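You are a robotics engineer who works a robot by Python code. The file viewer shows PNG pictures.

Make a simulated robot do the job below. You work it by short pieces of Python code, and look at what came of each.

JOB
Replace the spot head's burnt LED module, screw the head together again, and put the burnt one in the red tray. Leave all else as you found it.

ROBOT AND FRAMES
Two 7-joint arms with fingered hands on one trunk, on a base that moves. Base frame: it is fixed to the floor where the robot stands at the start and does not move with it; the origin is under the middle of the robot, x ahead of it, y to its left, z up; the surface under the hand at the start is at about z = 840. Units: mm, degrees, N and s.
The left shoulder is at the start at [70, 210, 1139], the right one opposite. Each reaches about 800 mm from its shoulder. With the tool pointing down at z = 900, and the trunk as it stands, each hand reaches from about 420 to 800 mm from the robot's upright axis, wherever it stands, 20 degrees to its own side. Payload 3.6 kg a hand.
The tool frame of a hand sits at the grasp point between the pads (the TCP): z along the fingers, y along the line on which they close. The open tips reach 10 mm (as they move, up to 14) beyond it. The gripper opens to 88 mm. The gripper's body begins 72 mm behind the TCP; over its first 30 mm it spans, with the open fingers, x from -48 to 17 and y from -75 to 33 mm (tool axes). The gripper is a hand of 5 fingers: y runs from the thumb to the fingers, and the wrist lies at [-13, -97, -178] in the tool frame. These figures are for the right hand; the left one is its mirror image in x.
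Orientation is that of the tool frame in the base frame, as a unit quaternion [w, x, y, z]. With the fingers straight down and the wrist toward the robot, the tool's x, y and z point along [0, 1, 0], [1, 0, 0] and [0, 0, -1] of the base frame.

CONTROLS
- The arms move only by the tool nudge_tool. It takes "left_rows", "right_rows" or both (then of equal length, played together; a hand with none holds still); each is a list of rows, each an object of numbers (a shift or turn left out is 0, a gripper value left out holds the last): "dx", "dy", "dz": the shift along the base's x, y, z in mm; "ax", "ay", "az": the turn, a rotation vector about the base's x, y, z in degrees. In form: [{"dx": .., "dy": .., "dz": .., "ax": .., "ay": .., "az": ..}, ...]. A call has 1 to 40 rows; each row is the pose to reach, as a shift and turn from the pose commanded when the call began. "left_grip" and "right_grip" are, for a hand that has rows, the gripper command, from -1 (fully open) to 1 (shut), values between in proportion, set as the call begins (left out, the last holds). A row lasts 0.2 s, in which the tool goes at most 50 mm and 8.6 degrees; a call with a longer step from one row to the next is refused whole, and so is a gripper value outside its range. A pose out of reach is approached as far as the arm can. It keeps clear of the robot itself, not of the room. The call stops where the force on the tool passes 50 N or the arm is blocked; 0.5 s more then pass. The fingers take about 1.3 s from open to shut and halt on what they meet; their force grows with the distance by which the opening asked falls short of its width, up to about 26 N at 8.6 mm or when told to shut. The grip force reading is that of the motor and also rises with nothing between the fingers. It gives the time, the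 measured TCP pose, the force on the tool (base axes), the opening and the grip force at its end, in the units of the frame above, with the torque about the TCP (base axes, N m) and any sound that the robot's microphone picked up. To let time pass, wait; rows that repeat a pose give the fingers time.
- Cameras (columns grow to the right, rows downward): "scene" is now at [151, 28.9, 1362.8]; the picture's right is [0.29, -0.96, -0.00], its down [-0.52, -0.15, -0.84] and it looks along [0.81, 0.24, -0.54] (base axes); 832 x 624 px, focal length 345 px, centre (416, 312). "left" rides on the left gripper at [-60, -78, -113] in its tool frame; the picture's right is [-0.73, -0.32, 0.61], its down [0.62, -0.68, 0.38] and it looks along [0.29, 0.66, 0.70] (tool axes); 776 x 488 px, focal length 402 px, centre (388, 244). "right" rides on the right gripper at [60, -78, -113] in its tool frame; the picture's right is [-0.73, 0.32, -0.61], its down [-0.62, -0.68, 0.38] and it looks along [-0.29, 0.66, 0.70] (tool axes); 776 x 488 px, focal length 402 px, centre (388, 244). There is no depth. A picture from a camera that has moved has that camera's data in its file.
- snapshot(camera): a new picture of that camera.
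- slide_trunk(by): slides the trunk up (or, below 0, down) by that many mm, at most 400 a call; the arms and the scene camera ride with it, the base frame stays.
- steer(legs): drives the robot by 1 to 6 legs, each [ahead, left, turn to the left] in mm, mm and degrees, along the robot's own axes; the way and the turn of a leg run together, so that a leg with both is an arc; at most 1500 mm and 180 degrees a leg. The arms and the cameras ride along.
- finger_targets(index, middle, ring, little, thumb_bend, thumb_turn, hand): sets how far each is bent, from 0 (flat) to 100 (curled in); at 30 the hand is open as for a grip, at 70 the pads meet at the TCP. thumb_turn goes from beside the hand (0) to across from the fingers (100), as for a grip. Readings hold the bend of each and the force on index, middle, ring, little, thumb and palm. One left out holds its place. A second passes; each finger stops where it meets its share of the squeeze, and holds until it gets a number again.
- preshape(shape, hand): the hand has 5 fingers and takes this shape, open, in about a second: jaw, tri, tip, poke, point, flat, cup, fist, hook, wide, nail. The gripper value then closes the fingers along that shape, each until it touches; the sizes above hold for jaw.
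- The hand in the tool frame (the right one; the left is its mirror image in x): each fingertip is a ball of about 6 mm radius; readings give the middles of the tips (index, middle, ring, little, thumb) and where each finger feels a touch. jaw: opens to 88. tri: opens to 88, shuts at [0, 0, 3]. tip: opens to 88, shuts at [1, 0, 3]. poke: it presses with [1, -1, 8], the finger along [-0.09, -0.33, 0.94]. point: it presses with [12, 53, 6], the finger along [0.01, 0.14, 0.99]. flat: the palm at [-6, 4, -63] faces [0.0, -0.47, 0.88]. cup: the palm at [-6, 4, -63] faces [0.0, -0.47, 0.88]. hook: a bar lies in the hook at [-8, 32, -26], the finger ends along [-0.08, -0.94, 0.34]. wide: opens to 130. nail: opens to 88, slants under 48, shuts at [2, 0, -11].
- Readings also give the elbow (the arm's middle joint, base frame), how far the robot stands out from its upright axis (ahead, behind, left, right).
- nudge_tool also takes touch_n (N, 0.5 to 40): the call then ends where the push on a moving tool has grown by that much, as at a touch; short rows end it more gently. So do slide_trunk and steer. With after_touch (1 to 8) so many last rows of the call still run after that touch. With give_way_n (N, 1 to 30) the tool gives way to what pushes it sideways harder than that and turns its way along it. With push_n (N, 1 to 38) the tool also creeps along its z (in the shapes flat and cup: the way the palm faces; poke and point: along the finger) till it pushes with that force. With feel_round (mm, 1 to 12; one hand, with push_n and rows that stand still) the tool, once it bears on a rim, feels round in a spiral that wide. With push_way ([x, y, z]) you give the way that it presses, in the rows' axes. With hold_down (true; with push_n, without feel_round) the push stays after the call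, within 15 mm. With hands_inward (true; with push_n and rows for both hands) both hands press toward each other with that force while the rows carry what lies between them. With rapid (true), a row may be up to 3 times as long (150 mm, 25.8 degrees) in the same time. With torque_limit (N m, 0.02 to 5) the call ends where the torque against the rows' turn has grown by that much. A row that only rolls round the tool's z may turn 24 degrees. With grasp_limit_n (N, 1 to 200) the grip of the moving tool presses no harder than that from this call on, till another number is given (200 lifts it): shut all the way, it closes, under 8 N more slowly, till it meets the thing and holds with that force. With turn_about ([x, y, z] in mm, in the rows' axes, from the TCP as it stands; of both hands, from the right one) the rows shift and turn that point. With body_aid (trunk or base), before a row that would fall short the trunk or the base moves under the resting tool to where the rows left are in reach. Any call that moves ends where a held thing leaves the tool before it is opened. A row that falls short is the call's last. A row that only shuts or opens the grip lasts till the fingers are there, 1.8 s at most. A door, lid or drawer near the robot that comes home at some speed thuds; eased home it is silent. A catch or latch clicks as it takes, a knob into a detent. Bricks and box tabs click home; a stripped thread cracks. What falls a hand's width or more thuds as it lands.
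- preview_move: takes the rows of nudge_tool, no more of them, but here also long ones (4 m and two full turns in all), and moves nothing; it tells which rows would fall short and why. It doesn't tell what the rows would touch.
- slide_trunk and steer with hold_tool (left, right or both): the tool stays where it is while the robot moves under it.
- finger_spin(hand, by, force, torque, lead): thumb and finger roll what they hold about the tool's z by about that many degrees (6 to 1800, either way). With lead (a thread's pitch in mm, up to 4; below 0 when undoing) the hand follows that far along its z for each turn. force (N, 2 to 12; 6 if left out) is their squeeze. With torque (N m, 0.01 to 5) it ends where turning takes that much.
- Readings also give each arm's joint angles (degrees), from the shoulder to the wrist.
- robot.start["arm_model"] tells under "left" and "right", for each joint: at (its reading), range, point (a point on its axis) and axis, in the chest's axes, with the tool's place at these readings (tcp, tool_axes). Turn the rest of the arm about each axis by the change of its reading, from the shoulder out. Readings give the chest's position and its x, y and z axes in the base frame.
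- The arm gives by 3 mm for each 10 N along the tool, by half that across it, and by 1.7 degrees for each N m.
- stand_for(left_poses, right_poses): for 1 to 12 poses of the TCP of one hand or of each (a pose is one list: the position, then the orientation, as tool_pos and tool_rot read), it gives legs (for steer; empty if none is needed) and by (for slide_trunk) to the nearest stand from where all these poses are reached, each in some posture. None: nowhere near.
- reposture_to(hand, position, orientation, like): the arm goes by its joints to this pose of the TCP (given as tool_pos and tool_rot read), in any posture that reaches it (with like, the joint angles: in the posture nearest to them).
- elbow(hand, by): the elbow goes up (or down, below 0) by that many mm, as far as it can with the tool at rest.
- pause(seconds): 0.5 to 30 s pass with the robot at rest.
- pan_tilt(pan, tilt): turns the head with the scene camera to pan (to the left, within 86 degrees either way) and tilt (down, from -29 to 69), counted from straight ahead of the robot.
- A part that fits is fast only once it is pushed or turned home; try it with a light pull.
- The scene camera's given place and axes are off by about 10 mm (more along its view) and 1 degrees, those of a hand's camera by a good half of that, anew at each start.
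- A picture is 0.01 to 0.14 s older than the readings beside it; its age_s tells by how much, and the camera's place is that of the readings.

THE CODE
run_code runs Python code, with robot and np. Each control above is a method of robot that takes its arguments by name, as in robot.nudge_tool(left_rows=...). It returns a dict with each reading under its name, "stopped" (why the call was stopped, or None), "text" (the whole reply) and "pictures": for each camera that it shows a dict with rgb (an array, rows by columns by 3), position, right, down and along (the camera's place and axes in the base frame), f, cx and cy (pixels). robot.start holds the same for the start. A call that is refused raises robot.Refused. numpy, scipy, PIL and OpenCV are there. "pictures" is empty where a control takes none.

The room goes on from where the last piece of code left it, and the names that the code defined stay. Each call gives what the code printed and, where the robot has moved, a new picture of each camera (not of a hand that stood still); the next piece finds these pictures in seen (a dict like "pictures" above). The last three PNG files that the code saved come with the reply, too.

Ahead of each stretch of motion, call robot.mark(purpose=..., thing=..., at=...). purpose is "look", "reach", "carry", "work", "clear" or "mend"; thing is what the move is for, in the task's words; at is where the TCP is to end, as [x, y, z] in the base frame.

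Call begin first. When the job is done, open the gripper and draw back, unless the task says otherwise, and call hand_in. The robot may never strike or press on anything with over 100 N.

Request:
begin()

```text
The code runs in /workdir/runs/start0.
time: 0.0
left_tool_pos: [528.6, 207.3, 1059.4]
left_tool_rot: [0.0, 0.708, 0.707, -0.001]
left_ft_force: [-1.1, 0.9, 0.3]
left_moment: [-0.01, 0.03, -0.04]
left_width: 87.7
left_gripper_force: 0.2
left_shape: jaw
left_bend: [30.0, 30.0, 30.0, 30.0, 30.0, 97.0]
left_finger forces: [0.0, 0.1, 0.1, 0.0, 0.0, 0.0]
left_fingertips: [[-4.7, 49.5, 2.1], [9.4, 50.7, 3.2], [23.1, 50.4, 0.8], [36.5, 48.5, -15.6], [0.3, -50.2, 1.0]]
left_joint angles: [101.3, 56.7, -84.9, 114.4, 70.3, -80.9, 58.7]
left_elbow: [257.6, 449.9, 1180.2]
right_tool_pos: [490.9, -285.3, 1095.8]
right_tool_rot: [-0.001, 0.706, 0.708, 0.0]
right_ft_force: [0.6, -0.5, 0.5]
right_moment: [-0.01, 0.01, 0.0]
right_width: 87.4
right_gripper_force: 0.0
right_shape: jaw
right_bend: [30.0, 30.0, 30.0, 30.0, 30.0, 97.0]
right_finger forces: [0.0, 0.0, 0.0, 0.0, 0.0, 0.0]
right_fingertips: [[4.5, 48.6, 2.5], [-9.0, 50.1, 2.4], [-22.9, 50.5, 0.3], [-35.9, 48.4, -16.1], [-0.4, -50.2, 1.5]]
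right_joint angles: [-14.3, 127.0, 22.4, 117.7, 96.4, -49.7, 48.8]
right_elbow: [143.3, -449.7, 1320.9]
trunk travel left (down, up): [-675.0, 265.0]
robot x, y, heading: [0.1, -0.4, -0.1]
stands out: [593.0, 267.0, 517.0, 528.0]
chest position: [3.4, -0.6, 1140.5]
chest axes: [[1.0, 0.0, -0.0024], [0.0, 1.0, 0.0001], [0.0024, -0.0001, 1.0]]
head pan, tilt: [16.6, 32.7]
at 0 s; pictures: scene, right, left
```

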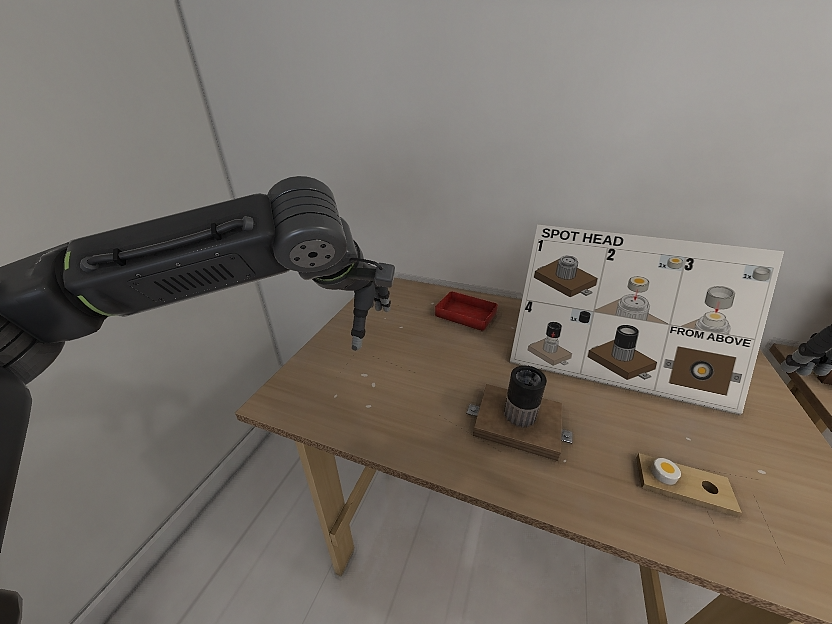

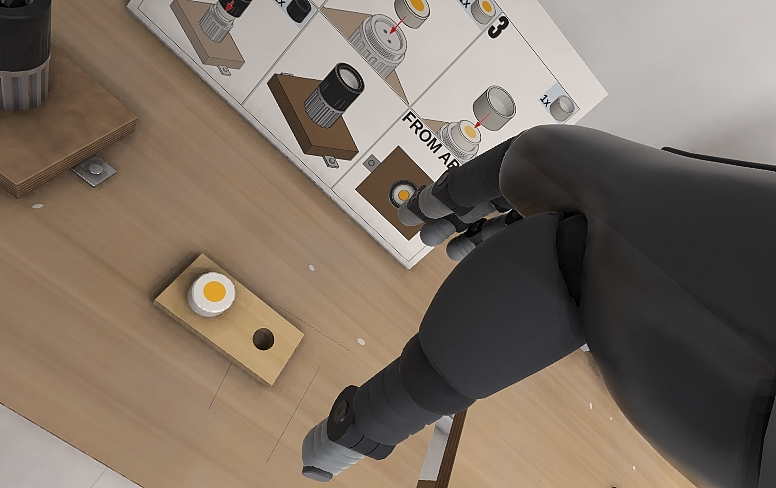

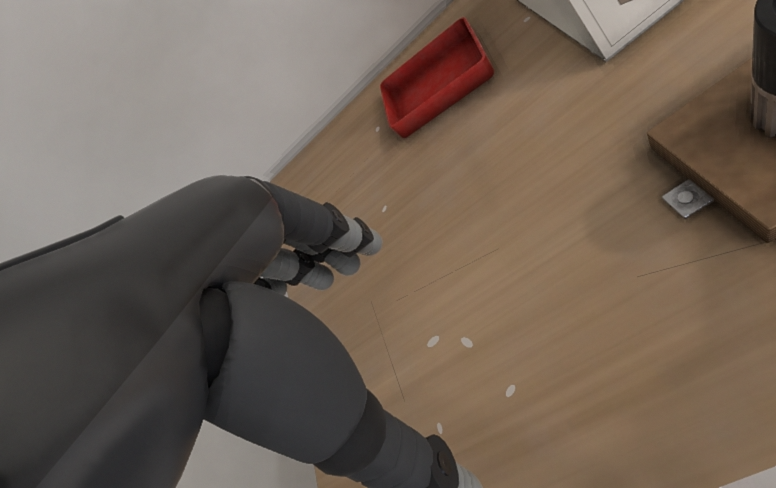

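```python
from PIL import Image
import numpy as np, json
print(robot.start.keys())
P=robot.start['pictures']
for k,v in P.items():
    print(k,{a:(b if a!='rgb' else b.shape) for a,b in v.items()})
def crop(pic,box,s,name):
    im=Image.fromarray(np.asarray(pic['rgb']).astype(np.uint8)).crop(box)
    im=im.resize((int(im.width*s),int(im.height*s)),Image.LANCZOS); im.save(name); return im
crop(P['scene'],(500,215,800,425),4.5,'a.png')
crop(P['scene'],(450,345,600,475),7,'b.png')
crop(P['right'],(120,0,620,280),3,'c.png')
print(robot.start['arm_model'])
```

```text
dict_keys(['stopped', 'text', 'time', 'left_tool_pos', 'left_tool_rot', 'left_ft_force', 'left_moment', 'left_width', 'left_gripper_force', 'left_shape', 'left_bend', 'left_finger forces', 'left_fingertips', 'left_joint angles', 'left_elbow', 'right_tool_pos', 'right_tool_rot', 'right_ft_force', 'right_moment', 'right_width', 'right_gripper_force', 'right_shape', 'right_bend', 'right_finger forces', 'right_fingertips', 'right_joint angles', 'right_elbow', 'trunk travel left (down, up)', 'robot x, y, heading', 'stands out', 'chest position', 'chest axes', 'head pan, tilt', 'pictures', 'arm_model'])
scene {'position': array([ 151. ,   28.9, 1362.8]), 'right': array([ 2.853e-01, -9.584e-01, -8.000e-04]), 'down': array([-0.5194, -0.1539, -0.8405]), 'along': array([ 0.8055,  0.2402, -0.5418]), 'f': 344.7, 'cx': 416.0, 'cy': 312.0, 'age_s': 0.049, 'rgb': (624, 832, 3)}
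right {'position': array([ 414.8, -227.3, 1208.4]), 'right': array([ 0.324 , -0.7258,  0.6069]), 'down': array([-0.681 , -0.6241, -0.383 ]), 'along': array([ 0.6567, -0.2893, -0.6965]), 'f': 401.8, 'cx': 388.0, 'cy': 244.0, 'age_s': 0.027, 'rgb': (488, 776, 3)}
left {'position': array([ 450.6,  148.2, 1173.5]), 'right': array([-0.3235, -0.7264, -0.6064]), 'down': array([-0.6819,  0.6232, -0.3829]), 'along': array([ 0.656 ,  0.2897, -0.6969]), 'f': 401.8, 'cx': 388.0, 'cy': 244.0, 'age_s': 0.029, 'rgb': (488, 776, 3)}
{'left': {'at': [101.3, 56.7, -84.89, 114.42, 70.25, -80.91, 58.69], 'range': [[-66.0, 170.0], [-23.0, 147.0], [-147.0, 147.0], [2.0, 144.0], [-164.0, 164.0], [-81.0, 81.0], [-172.0, 172.0]], 'point': [[67.3, 142.5, 0.3], [67.3, 210.4, 0.3], [116.8, 287.4, 10.3], [255.6, 450.9, 41.0], [326.5, 387.9, 64.1], [426.3, 220.8, 100.8], [459.6, 220.8, 56.9]], 'axis': [[0.0, -1.0, 0.0001], [-0.1983, 0.0001, 0.9801], [-0.5382, -0.8358, -0.1088], [0.2704, -0.049, -0.9615], [-0.5043, 0.8435, -0.1849], [-0.6805, -0.52, -0.5163], [-0.6046, 0.0004, 0.7965]], 'slides': [False, False, False, False, False, False, False], 'tcp': [523.8, 208.2, -76.7], 'tool_axes': [[-0.0001, 1.0, -0.0005], [1.0, 0.0001, 0.0035], [0.0035, -0.0005, -1.0]]}, 'right': {'at': [-14.32, 127.02, 22.39, 117.67, 96.42, -49.72, 48.77], 'range': [[-66.0, 170.0], [-23.0, 147.0], [-147.0, 147.0], [2.0, 144.0], [-164.0, 164.0], [-81.0, 81.0], [-172.0, 172.0]], 'point': [[67.3, -142.2, 0.3], [67.3, -210.1, 0.3], [80.8, -283.6, 54.1], [140.8, -448.4, 181.4], [231.5, -412.4, 177.8], [388.2, -298.8, 136.1], [421.5, -298.8, 92.3]], 'axis': [[0.0, -1.0, 0.0001], [-0.9695, 0.0, 0.245], [0.1475, -0.7984, 0.5838], [-0.1884, 0.5568, 0.809], [0.7914, 0.5738, -0.2106], [0.5989, -0.6591, 0.4549], [0.6049, 0.0001, -0.7963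]], 'slides': [False, False, False, False, False, False, False], 'tcp': [485.7, -286.2, -41.4], 'tool_axes': [[-0.0001, 1.0, 0.0001], [1.0, 0.0001, 0.0038], [0.0038, 0.0001, -1.0]]}}
at 0 s; pictures: a.png, b.png, c.png
```

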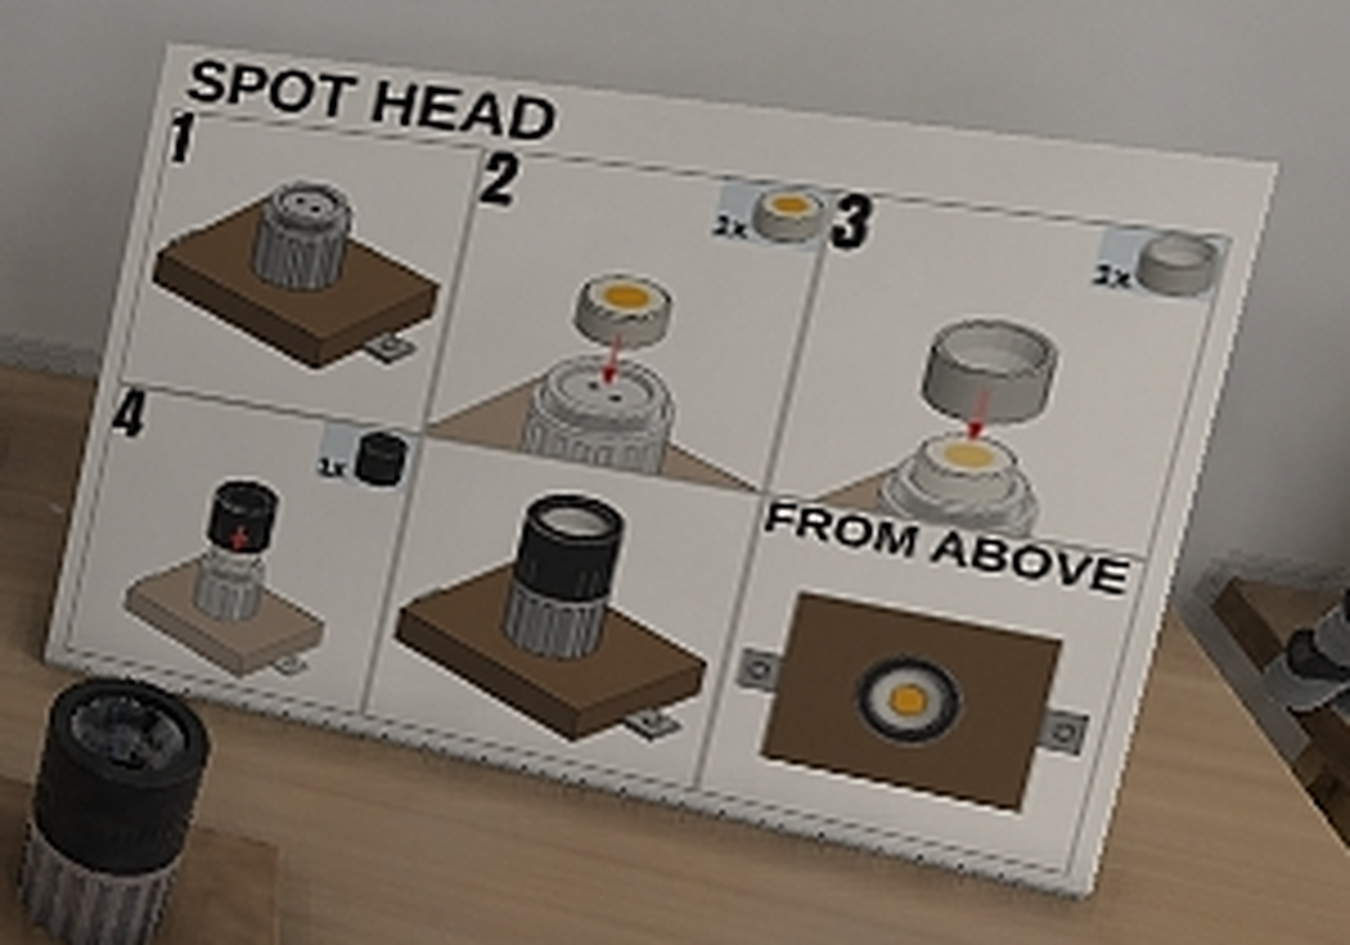

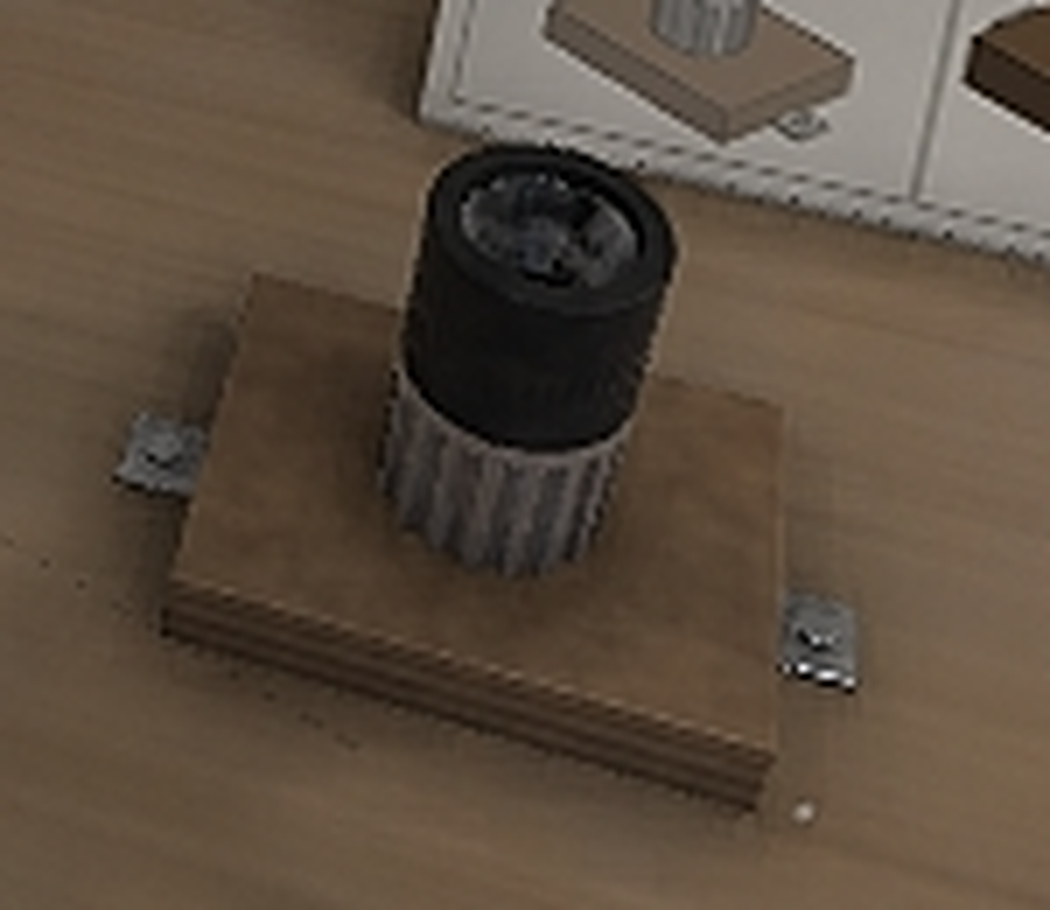

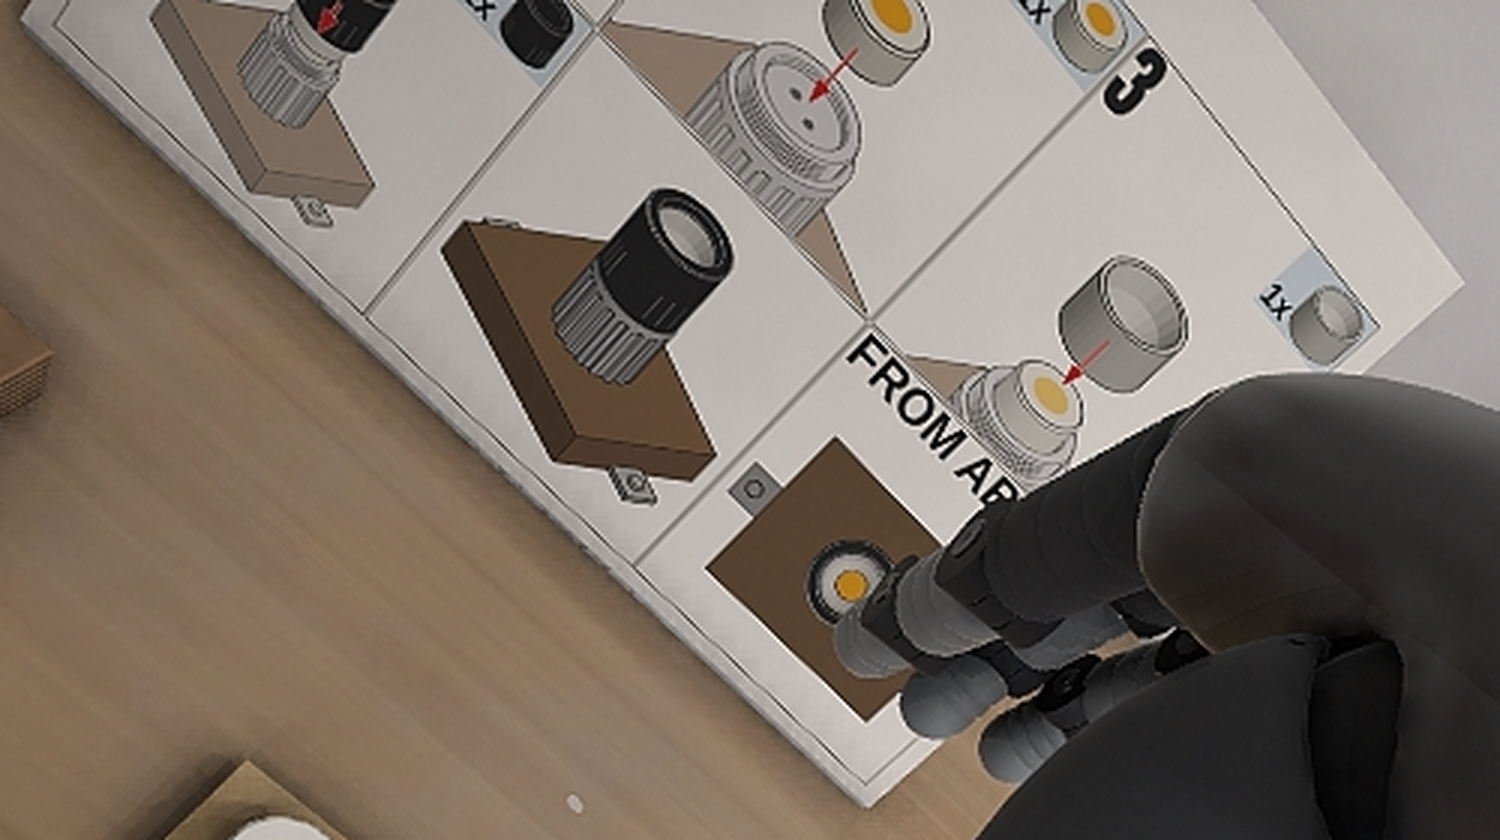

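```python
import cv2
from scipy.spatial.transform import Rotation as R
def ray(p,u,v):
    d=np.array(p['along'])+np.array(p['right'])*(u-p['cx'])/p['f']+np.array(p['down'])*(v-p['cy'])/p['f']
    return np.array(p['position'],float),d/np.linalg.norm(d)
def onz(p,u,v,z):
    o,d=ray(p,u,v); return o+d*(z-o[2])/d[2]
def proj(p,X):
    X=np.asarray(X,float)-p['position']
    z=X@p['along']; return np.stack([p['cx']+p['f']*(X@p['right'])/z,p['cy']+p['f']*(X@p['down'])/z],-1)
def tri(obs):
    A=np.zeros((3,3));b=np.zeros(3);rs=[]
    for p,u,v in obs:
        o,d=ray(p,u,v);M=np.eye(3)-np.outer(d,d);A+=M;b+=M@o;rs.append((o,M))
    X=np.linalg.solve(A,b); return X,[round(float(np.linalg.norm(M@(X-o))),1) for o,M in rs]
def avg(cam,n=6):
    ps=[robot.snapshot(camera=cam)['pictures'][cam] for i in range(n)]
    p=dict(ps[-1]); p['rgb']=np.mean([q['rgb'].astype(float) for q in ps],0); return p
def gcrop(pic,box,s,name,gam=1.0,step=10,marks=None):
    a=np.asarray(pic['rgb']).astype(float)
    a=255*(np.clip(a,0,255)/255)**gam
    x0,y0,x1,y1=box
    im=np.array(Image.fromarray(a.astype(np.uint8)).crop(box).resize((int((x1-x0)*s),int((y1-y0)*s)),Image.BICUBIC)).copy()
    for x in range((x0//step+1)*step,x1,step):
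        X=int((x-x0)*s); cv2.line(im,(X,0),(X,8),(255,255,0),1); cv2.putText(im,str(x),(X-12,20),0,0.4,(255,255,0),1)
    for y in range((y0//step+1)*step,y1,step):
        Y=int((y-y0)*s); cv2.line(im,(0,Y),(8,Y),(255,255,0),1); cv2.putText(im,str(y),(10,Y+4),0,0.4,(255,255,0),1)
    if marks is not None:
        for m in marks:
            cv2.circle(im,(int((m[0]-x0)*s),int((m[1]-y0)*s)),1,(0,255,0),-1)
    Image.fromarray(im).save(name)
S0=avg('scene');R0=avg('right');L0=avg('left')
gcrop(R0,(140,240,320,400),6,'a.png')
gcrop(R0,(0,0,160,220),5,'b.png',0.7)
gcrop(L0,(616,0,776,260),4,'c.png',0.7)
```

```text
at 0 s; pictures: a.png, b.png, c.png
```

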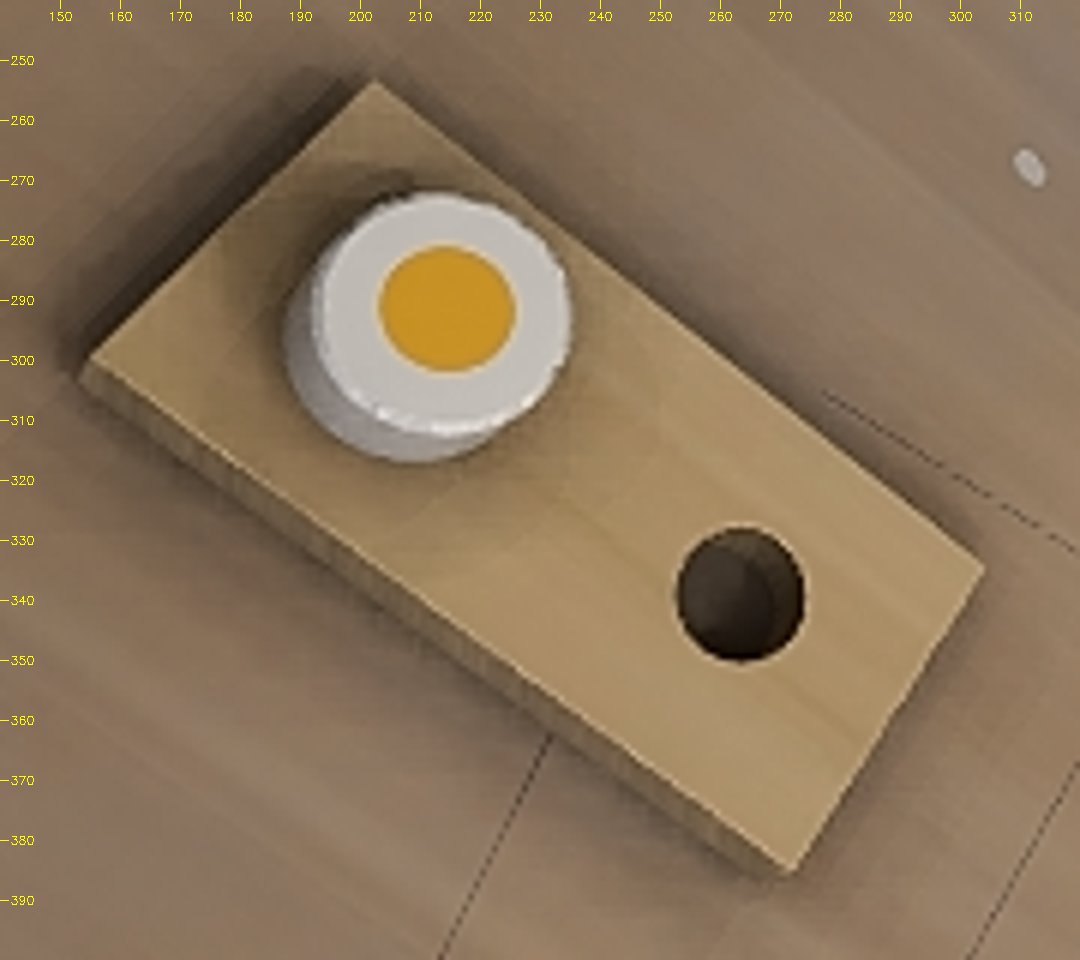

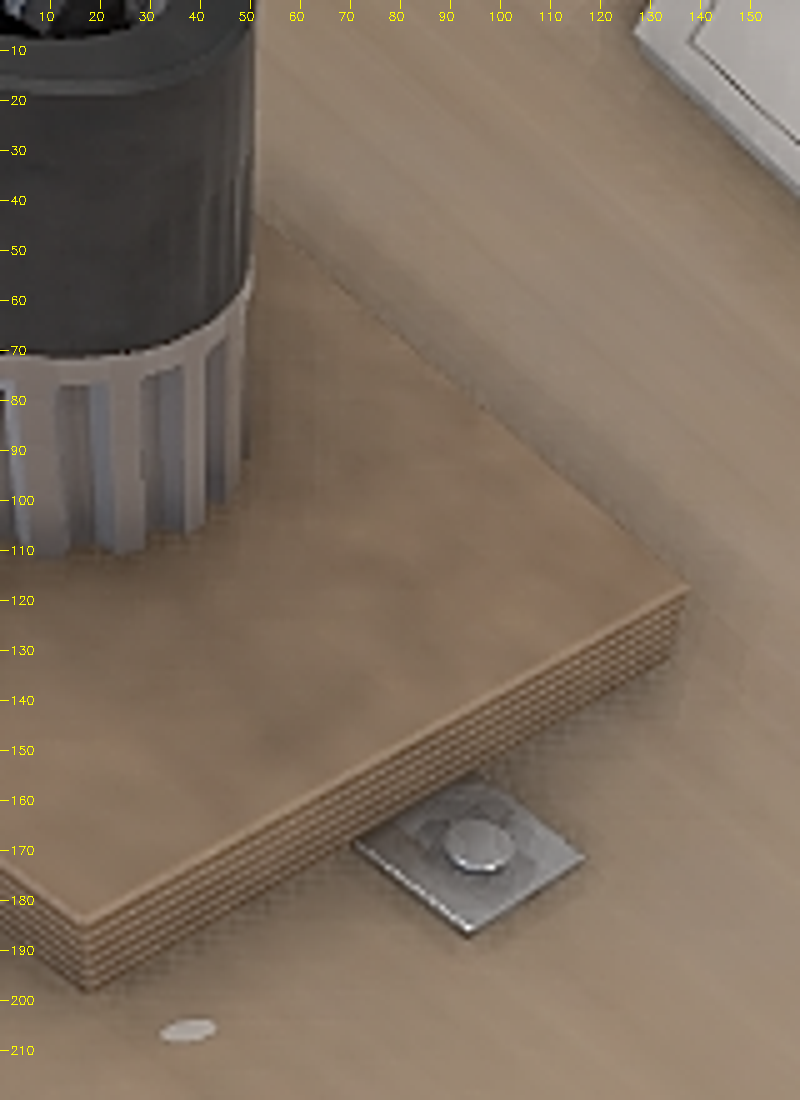

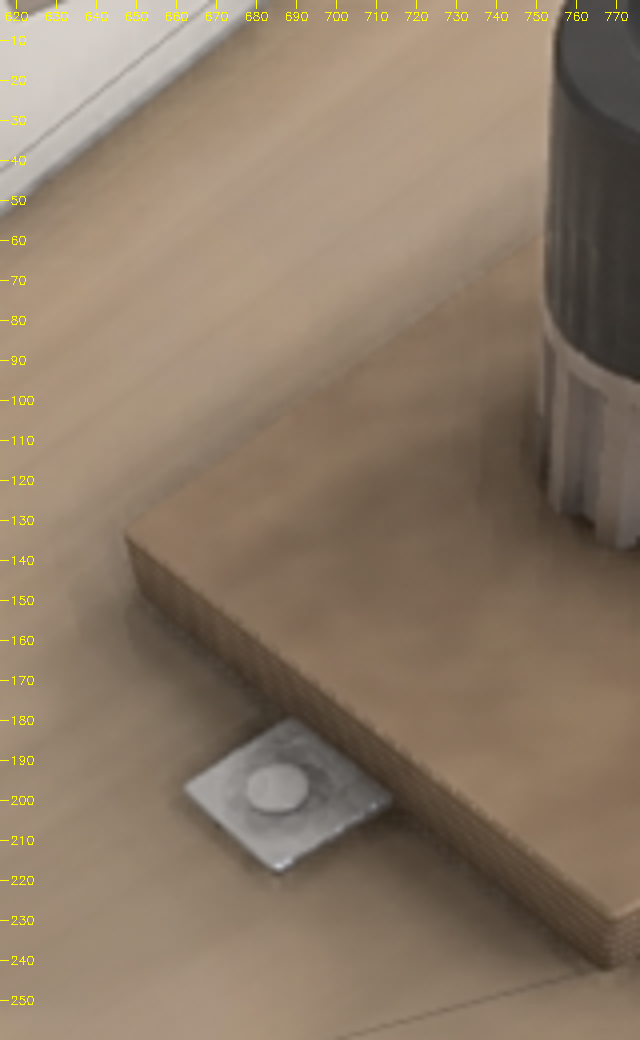

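```python
gcrop(S0,(620,440,760,530),8,'a.png',0.8)
gcrop(S0,(455,355,590,470),8,'b.png',0.7)
gcrop(S0,(420,280,520,340),8,'c.png',0.8)
```

```text
at 0 s; pictures: a.png, b.png, c.png
```

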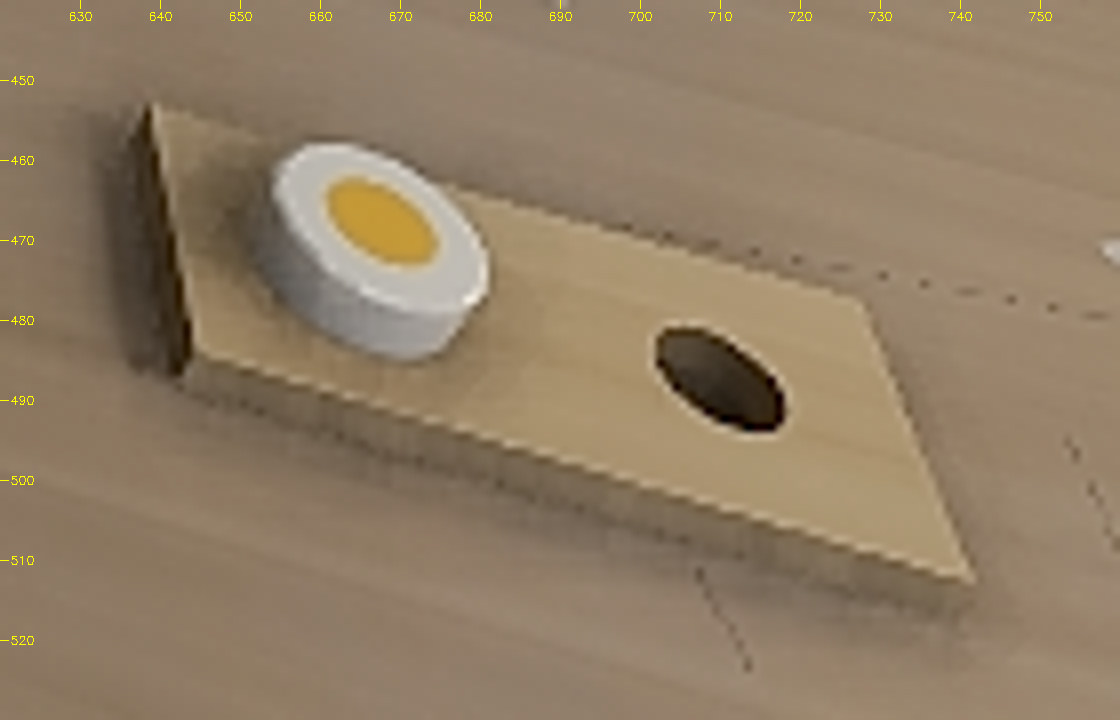

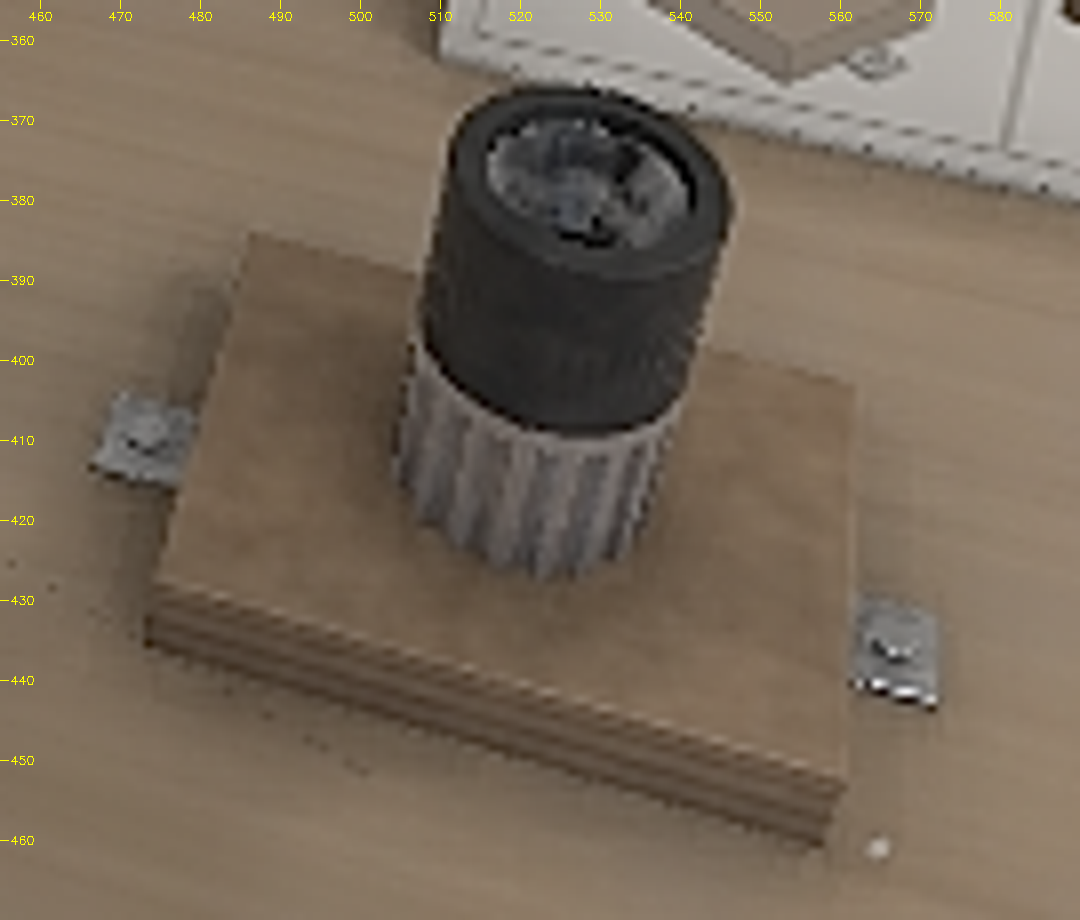

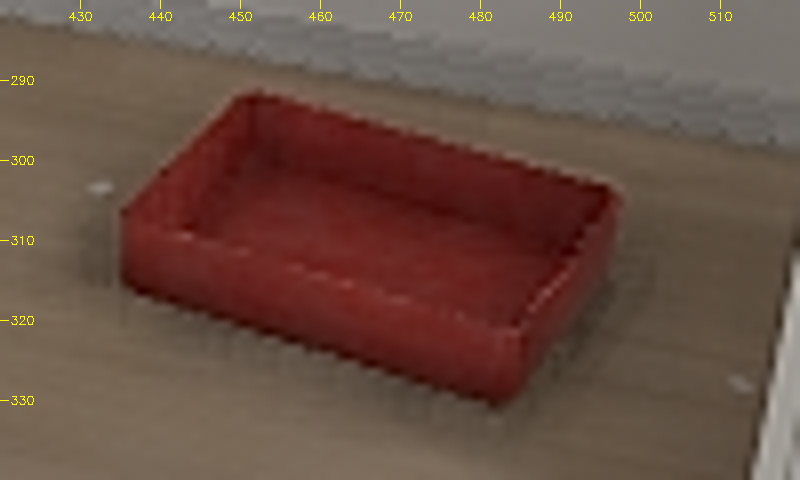

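```python
np.set_printoptions(precision=1,suppress=True)
M={
'mod':[(S0,667.7,467.7),(R0,214.5,291.5)],
'hole':[(S0,710,487.5),(R0,263.5,339)],
'blkFL':[(S0,639,453),(R0,202.5,253.3)],
'blkNL':[(S0,644.3,483.8),(R0,155,299.5)],
'blkNR':[(S0,742,512.5),(R0,272,385.3)],
'blkFR':[(S0,727.8,477.5),(R0,304.2,334.7)],
'brdFR':[(S0,562,403.3),(R0,137.8,117.4)],
'brdNR':[(S0,560.8,452.8),(R0,17,184)],
'brdNRb':[(S0,558,460.6),(R0,17.5,198.6)],
'spot1':[(S0,564.8,461),(R0,37.8,206)],
'boltR':[(S0,566.8,435),(R0,95.8,168.8)],
'boltL':[(S0,473.3,408.5),(L0,685.3,197)],
'brdFL':[(S0,486.2,384),(L0,647.2,133.5)],
'brdNL':[(S0,474.3,427.5),(L0,769.5,230)],
'brdNLb':[(S0,473,435.6),(L0,768,242.3)],
'spot2':[(S0,432.5,303.4),(L0,377.5,129)],
'spot3':[(S0,512.5,327.8),(L0,527,19.5)],
'spot4':[(S0,688.5,439),(R0,311.5,268)],
'spot5':[(S0,762,472),(R0,361.5,341.5)],
'spot6':[(S0,368.5,406),(L0,510.5,391)],
'spot7':[(S0,373.5,385),(L0,467,342.5)],
'spot8':[(S0,363.5,375),(L0,433,341.5)],
}
for k,o in M.items():
    X,e=tri(o); print(k,X,e,'  on 840:',[onz(p,u,v,840) for p,u,v in o])
print('tray',[onz(S0,u,v,862) for u,v in [(451,291),(498,303),(486,322),(435,307)]])
print('tray L',[onz(L0,u,v,862) for u,v in [(380,84),(464,17),(494,72),(402,122)]])
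print('sign',onz(S0,510,362,840),onz(S0,743,414,840),onz(R0,409,269,840),onz(L0,605,60,840), tri([(S0,784,251),(R0,608,94)]))
```

```text
mod [ 553.7 -243.6  887.3] [0.8, 0.8]   on 840: [array([ 592.8, -271.1,  840. ]), array([ 574.9, -245.5,  840. ])]
hole [ 549.6 -301.7  871.8] [2.0, 2.0]   on 840: [array([ 573.6, -324.3,  840. ]), array([ 564.1, -307.4,  840. ])]
blkFL [ 582.7 -216.7  871.1] [0.2, 0.2]   on 840: [array([ 609.8, -232.3,  840. ]), array([ 598.5, -215.6,  840. ])]
blkNL [ 530.3 -213.6  867.8] [0.5, 0.5]   on 840: [array([ 551.1, -227.4,  840. ]), array([ 540.2, -212.1,  840. ])]
blkNR [ 521.3 -329.3  871.4] [2.6, 2.6]   on 840: [array([ 542.9, -354.1,  840. ]), array([ 533.3, -336.8,  840. ])]
blkFR [ 572.3 -330.7  875.6] [2.3, 2.3]   on 840: [array([ 600.9, -358.3,  840. ]), array([ 591.2, -340.2,  840. ])]
brdFR [ 648.1 -102.1  878.7] [1.6, 1.6]   on 840: [array([ 690.2, -112.3,  840. ]), array([673.4, -88.5, 840. ])]
brdNR [542.8 -95.3 875.4] [0.6, 0.6]   on 840: [array([ 572.1, -104.1,  840. ]), array([555.8, -81.7, 840. ])]
brdNRb [542.3 -95.5 855.2] [1.0, 1.0]   on 840: [array([555.1, -98.8, 840. ]), array([546.9, -90.5, 840. ])]
spot1 [ 546.6 -106.6  853. ] [0.8, 0.8]   on 840: [array([ 557.6, -109.7,  840. ]), array([ 550.7, -102.7,  840. ])]
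boltR [ 594.5 -110.9  860.5] [0.7, 0.7]   on 840: [array([ 613.5, -116.4,  840. ]), array([ 604.3, -104.5,  840. ])]
boltL [589.1  56.6 875.6] [5.7, 5.7]   on 840: [array([626.9,  54.3, 840. ]), array([601.,  51., 840.])]
brdFL [640.1  41.6 890.3] [7.1, 7.1]   on 840: [array([701.2,  38.3, 840. ]), array([666. ,  29.3, 840. ])]
brdNL [538.4  48.  888.1] [5.2, 5.2]   on 840: [array([582.5,  45.7, 840. ]), array([549.3,  36.5, 840. ])]
brdNLb [538.4  47.9 867.8] [4.5, 4.5]   on 840: [array([564.1,  45.3, 840. ]), array([543.4,  43.1, 840. ])]
spot2 [913.2 214.6 876. ] [8.8, 8.8]   on 840: [array([986.2, 227.8, 840. ]), array([952.3, 224.3, 840. ])]
spot3 [891.7   0.3 853.6] [8.5, 8.5]   on 840: [array([926.9,  -2.8, 840. ]), array([896. ,  -0.9, 840. ])]
spot4 [ 640.3 -304.7  867.3] [0.9, 0.9]   on 840: [array([ 666.2, -323.4,  840. ]), array([ 659.4, -310.4,  840. ])]
spot5 [ 605.9 -391.   866.9] [3.1, 3.1]   on 840: [array([ 627.9, -415.7,  840. ]), array([ 623.6, -401.8,  840. ])]
spot6 [536.9 232.2 886.6] [0.8, 0.8]   on 840: [array([574.5, 252.9, 840. ]), array([551.1, 244.9, 840. ])]
spot7 [581.1 240.6 894.1] [0.4, 0.4]   on 840: [array([630.7, 265.5, 840. ]), array([606.4, 258. , 840. ])]
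spot8 [595.9 265.5 899. ] [2.1, 2.1]   on 840: [array([652.6, 298.1, 840. ]), array([627.2, 288. , 840. ])]
tray [array([1035. ,  184.3,  862. ]), array([1005.1,   44.5,  862. ]), array([901.2,  65.3, 862. ]), array([934.6, 208.2, 862. ])]
tray L [array([997.1, 181. , 862. ]), array([963.4,  43.7, 862. ]), array([838.3,  72.4, 862. ]), array([891.5, 187.1, 862. ])]
sign [787.2  -5.3 840. ] [ 760.5 -443.2  840. ] [ 752.5 -423.1  840. ] [762.3  -4.2 840. ] (array([ 873. , -421.7, 1120.7]), [6.4, 6.4])
at 0 s; pictures: none, as the robot has not moved
```

```python
from scipy.ndimage import map_coordinates, gaussian_filter
def edgepts(p,a,b,n=40,w=5,ch=None,sign=0):
    im=np.asarray(p['rgb']).astype(float)
    g=im.mean(2) if ch is None else ch(im)
    g=gaussian_filter(g,0.7)
    a=np.array(a,float);b=np.array(b,float);t=(b-a)/np.linalg.norm(b-a);nn=np.array([-t[1],t[0]])
    out=[];offs=[]
    s=np.arange(-w,w+.01,.1)
    for f in np.linspace(0,1,n):
        c=a+(b-a)*f
        pr=np.mean([map_coordinates(g,[(c+t*k)[1]+s*nn[1]-.5,(c+t*k)[0]+s*nn[0]-.5],order=1) for k in (-2,-1,0,1,2)],0)
        d=np.gradient(gaussian_filter(pr,4)); d=np.abs(d) if sign==0 else d*sign
        i=np.argmax(d); out.append(c+s[i]*nn); offs.append(s[i])
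    return np.array(out),np.array(offs)
pts,o=edgepts(S0,(245,424),(800,624-4),30,10,ch=lambda im:(im[...,0]-im[...,2])/(im.sum(2)+1))
print(o)
pts,o=edgepts(S0,(178,2),(275,345),30,8); print(o)
pts,o=edgepts(R0,(130,10),(405,266),30,6); print(o)
pts,o=edgepts(L0,(275,178),(445,8),30,8,ch=lambda im:(im[...,0]-im[...,2])/(im.sum(2)+1)); print(o)
Image.fromarray(S0['rgb'].astype(np.uint8)).resize((1664,1248),Image.LANCZOS).save('a.png')
```

```text
[-1.2 -1.3 -1.  -1.  -6.5 -1.  -0.9 -0.7 -0.4 -0.4 -0.  -0.   0.2  0.2
  0.2  0.3  0.7  0.5  0.7  0.9  1.2 -6.6  1.1  1.3  1.2  1.7  1.8  2.
  2.1  3.7]
[ 1.6 -1.4 -1.6 -1.3  2.3 -1.5 -1.6 -1.8 -1.8 -1.7 -1.9 -2.  -2.3 -2.2
 -2.3 -1.6 -1.8 -6.5 -5.3 -3.3  7.5 -5.9  3.8  6.2 -2.1 -2.1 -2.2 -2.4
 -2.2 -2.1]
[-0.3 -0.3 -0.1 -0.2 -0.   0.2 -0.1 -0.   0.6  0.3 -0.   0.5  0.1 -0.1
  0.5  0.6  0.1  0.1 -0.  -0.2 -0.2 -0.   0.2  0.3  0.2 -0.   0.3  0.4
  0.2  0.1]
[-1.  -0.8 -0.8 -0.6 -0.6 -0.6 -0.4 -0.5 -0.4 -0.3 -0.3 -0.2 -0.2 -0.1
  0.1 -0.   0.2  7.4  7.4  0.3  0.3  0.5  0.5  0.5  0.7  0.7  0.7  0.8
  0.8  0.9]
at 0 s; pictures: a.png
```

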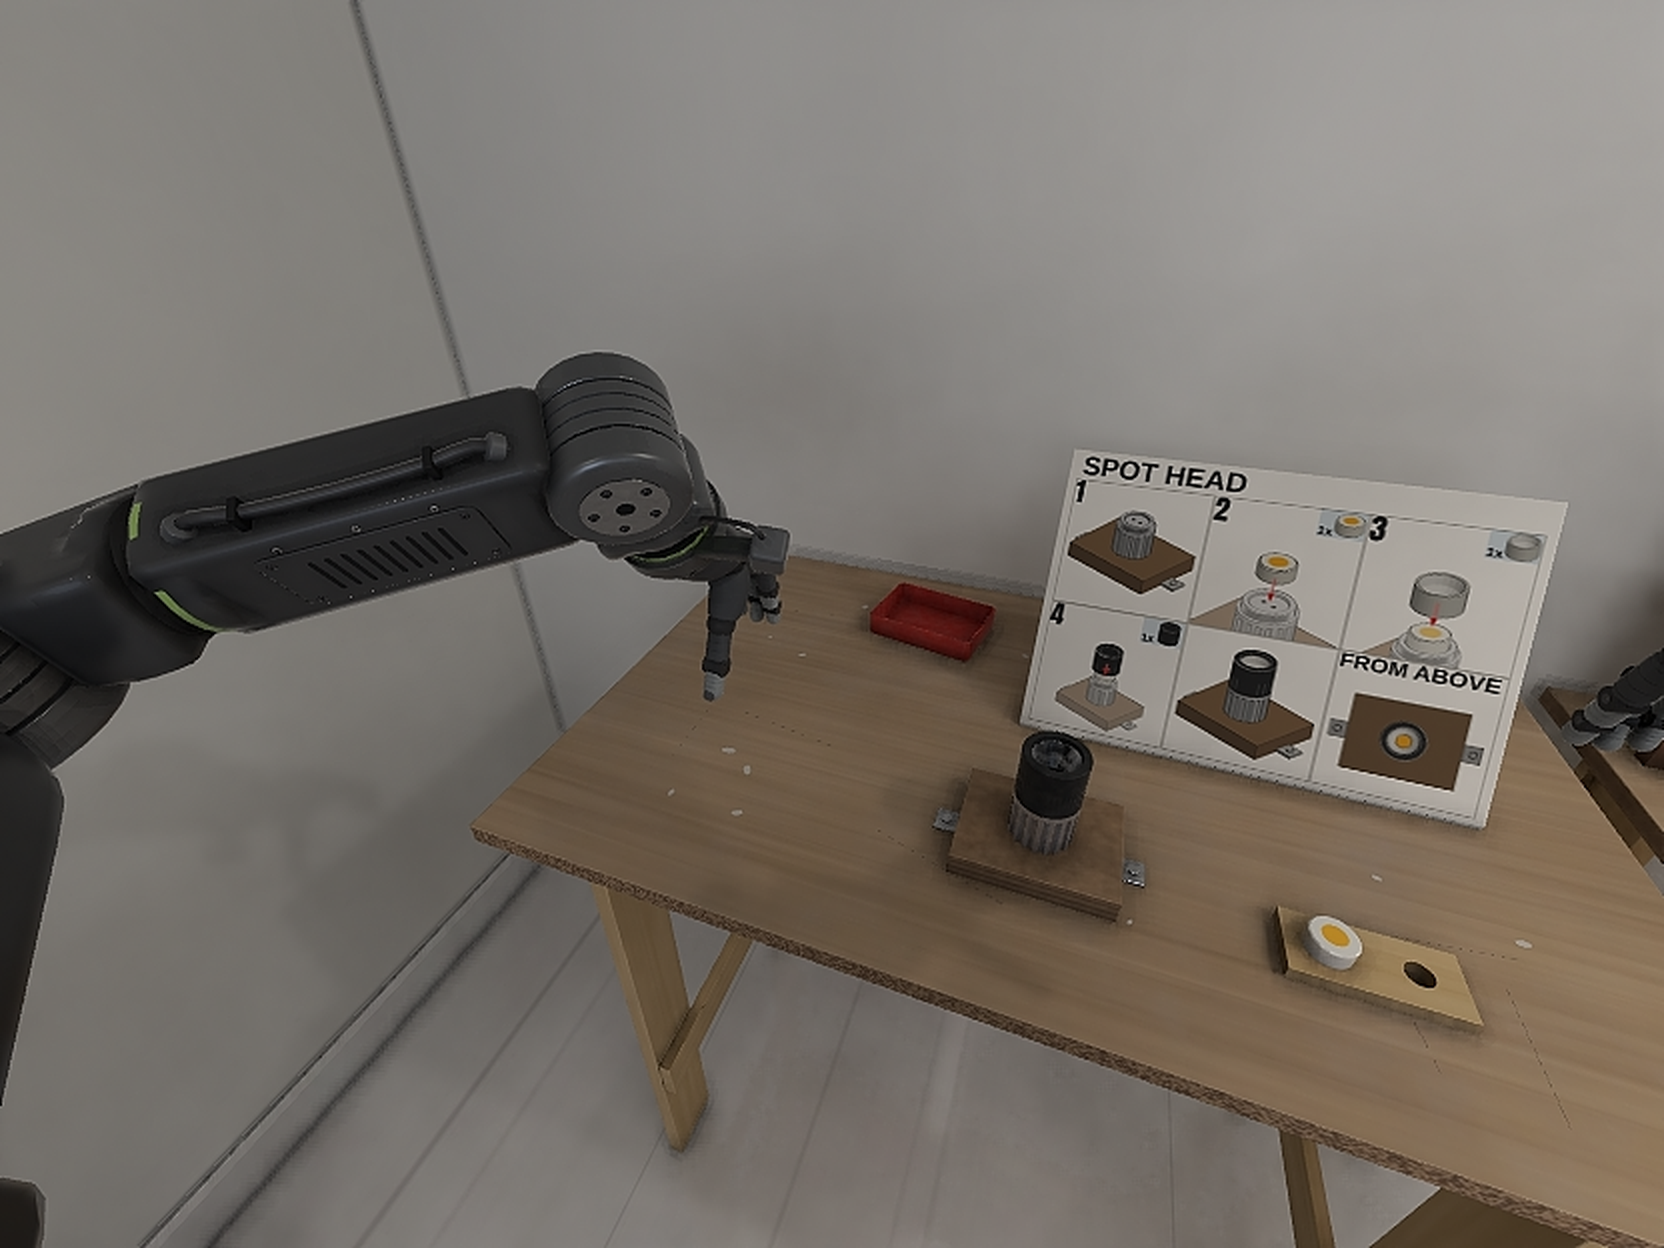

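```python
from scipy.optimize import least_squares
S0['cam']='scene';R0['cam']='right';L0['cam']='left'
def Rq(q): return R.from_quat([q[1],q[2],q[3],q[0]])
def corr(p,c):
    B=np.array([p['right'],p['down'],p['along']],float).T
    U,_,Vt=np.linalg.svd(B);B=U@Vt
    B2=B@R.from_rotvec(np.radians(c[3:6])).as_matrix()
    q=dict(p);q['position']=np.array(p['position'])+B@c[:3];q['right'],q['down'],q['along']=B2.T;return q
CAL={'scene':np.zeros(6),'right':np.zeros(6),'left':np.zeros(6)}
def C(p): return corr(p,CAL[p['cam']])
PRI={'scene':np.array([7,7,12,.8,.8,.8]),'right':np.array([4,4,7,.5,.5,.5]),'left':np.array([4,4,7,.5,.5,.5])}
def BA(M,planes,known=[],zt=(840,5),sig=0.5,verbose=True):
    names=list(M);cams=['scene','right','left'];pl=list(planes)
    X0=[tri([(C(p),u,v) for p,u,v in M[k]])[0] for k in names]
    x0=np.concatenate([np.concatenate([CAL[c] for c in cams]),np.ravel(X0),[np.mean([X0[names.index(k)][2] for k in planes[g]]) for g in pl]])
    def res(x):
        cal={c:x[6*i:6*i+6] for i,c in enumerate(cams)};r=[cal[c]/PRI[c] for c in cams]
        cache={}
        def cc(p):
            if id(p) not in cache: cache[id(p)]=corr(p,cal[p['cam']])
            return cache[id(p)]
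        X=x[18:18+3*len(names)].reshape(-1,3);Z=x[18+3*len(names):]
        for k,Xk in zip(names,X):
            for p,u,v in M[k]: r.append((proj(cc(p),Xk)-[u,v])/sig)
        for g,z in zip(pl,Z):
            r.append(np.array([(X[names.index(k)][2]-z)/0.3 for k in planes[g]]))
            if g=='table': r.append(np.array([(z-zt[0])/zt[1]]))
        for p,u,v,Xk,s in known: r.append((proj(cc(p),Xk)-[u,v])/s)
        return np.concatenate(r)
    s=least_squares(res,x0,loss='soft_l1',f_scale=2)
    for i,c in enumerate(cams): CAL[c]=s.x[6*i:6*i+6]
    X=dict(zip(names,s.x[18:18+3*len(names)].reshape(-1,3)))
    print('cost',s.cost,{c:np.round(CAL[c],2).tolist() for c in cams},dict(zip(pl,np.round(s.x[18+3*len(names):],1))))
    if verbose:
        for k in names: print(k,X[k],[np.round(proj(C(p),X[k])-[u,v],1).tolist() for p,u,v in M[k]])
    return X
planes={'table':['spot%d'%i for i in range(1,9)]+['brdNRb','brdNLb'],'board':['brdFR','brdNR','brdFL','brdNL'],'blk':['hole','blkFL','blkNL','blkNR','blkFR'],'bolt':['boltR','boltL']}
X=BA(M,planes)
st=robot.start
def tips(st,h):
    return np.array(st[h+'_tool_pos'])+Rq(st[h+'_tool_rot']).apply(np.array(st[h+'_fingertips']))
def draw(p,pts,name,box=None,s=2,gam=0.7,rad=None):
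    im=(255*(np.clip(np.asarray(p['rgb'],float),0,255)/255)**gam).astype(np.uint8)
    if box is None: box=(0,0,im.shape[1],im.shape[0])
    x0,y0,x1,y1=box
    im=np.array(Image.fromarray(im).crop(box).resize((int((x1-x0)*s),int((y1-y0)*s)),Image.BICUBIC)).copy()
    q=C(p)
    for P_ in pts:
        uv=proj(q,P_);c=(int((uv[0]-x0)*s),int((uv[1]-y0)*s))
        cv2.circle(im,c,1,(0,255,0),-1)
        if rad: cv2.circle(im,c,int(s*rad*q['f']/((P_-q['position'])@q['along'])),(0,255,0),1)
    Image.fromarray(im).save(name); return im
draw(R0,tips(st,'right'),'a.png',(280,160,520,488),3,rad=6)
draw(L0,tips(st,'left'),'b.png',(260,180,520,488),3,rad=6)
i1=draw(S0,tips(st,'left'),'c.png',(330,270,410,370),7,rad=6)
i2=draw(S0,tips(st,'right'),'c.png',(752,300,832,400),7,rad=6)
Image.fromarray(np.hstack([i1,i2])).save('c.png')
```

```text
cost 7.484880220576307 {'scene': [0.99, 12.55, 2.94, -0.05, -0.43, -0.35], 'right': [-1.21, 2.91, -1.79, -0.39, 0.01, -0.13], 'left': [-4.88, -3.23, 2.25, -0.13, -0.08, -0.09]} {'table': np.float64(841.5), 'board': np.float64(863.5), 'blk': np.float64(853.1), 'bolt': np.float64(846.7)}
mod [ 556.  -246.1  869.7] [[0.0, 0.0], [-0.0, -0.0]]
hole [ 552.7 -306.4  853.1] [[0.0, -0.2], [-0.0, 0.1]]
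blkFL [ 585.7 -218.3  853.1] [[-0.0, 0.1], [0.0, -0.0]]
blkNL [ 529.9 -214.6  853.1] [[0.3, 0.1], [-0.1, -0.2]]
blkNR [ 523.1 -334.8  853.1] [[-0.1, 0.2], [0.1, -0.0]]
blkFR [ 578.6 -338.2  853.1] [[-0.1, 0.0], [0.1, 0.1]]
brdFR [ 650.3 -100.6  863.5] [[0.0, 0.1], [0.0, -0.0]]
brdNR [541.  -93.9 863.5] [[-0.1, -0.4], [-0.0, 0.2]]
brdNRb [540.6 -93.9 841.6] [[-0.4, 0.4], [0.1, -0.0]]
spot1 [ 544.4 -105.8  841.4] [[0.4, -0.1], [-0.1, -0.1]]
boltR [ 594.6 -109.7  846.6] [[0.0, -0.3], [-0.1, 0.1]]
boltL [604.6  55.1 846.7] [[-0.1, 0.2], [-0.0, -0.1]]
brdFL [658.1  39.8 863.5] [[-0.1, 0.4], [-0.1, -0.1]]
brdNL [548.6  46.2 863.5] [[-0.3, -0.1], [0.1, -0.1]]
brdNLb [549.1  45.5 841.5] [[0.3, -0.1], [-0.0, 0.1]]
spot2 [958.5 228.2 841.5] [[-0.2, -0.2], [0.1, -0.0]]
spot3 [902.6   2.5 841.5] [[0.0, -0.1], [0.0, 0.0]]
spot4 [ 651.7 -312.1  841.5] [[-0.0, 0.1], [0.0, -0.1]]
spot5 [ 616.  -402.9  841.5] [[0.0, -0.2], [-0.1, 0.1]]
spot6 [556.3 247.9 841.5] [[-0.1, 0.2], [-0.0, -0.1]]
spot7 [611.8 261.2 841.5] [[-0.1, -0.2], [0.1, 0.0]]
spot8 [632.5 291.6 841.5] [[0.5, 0.0], [-0.1, 0.2]]
at 0 s; pictures: a.png, b.png, c.png
```

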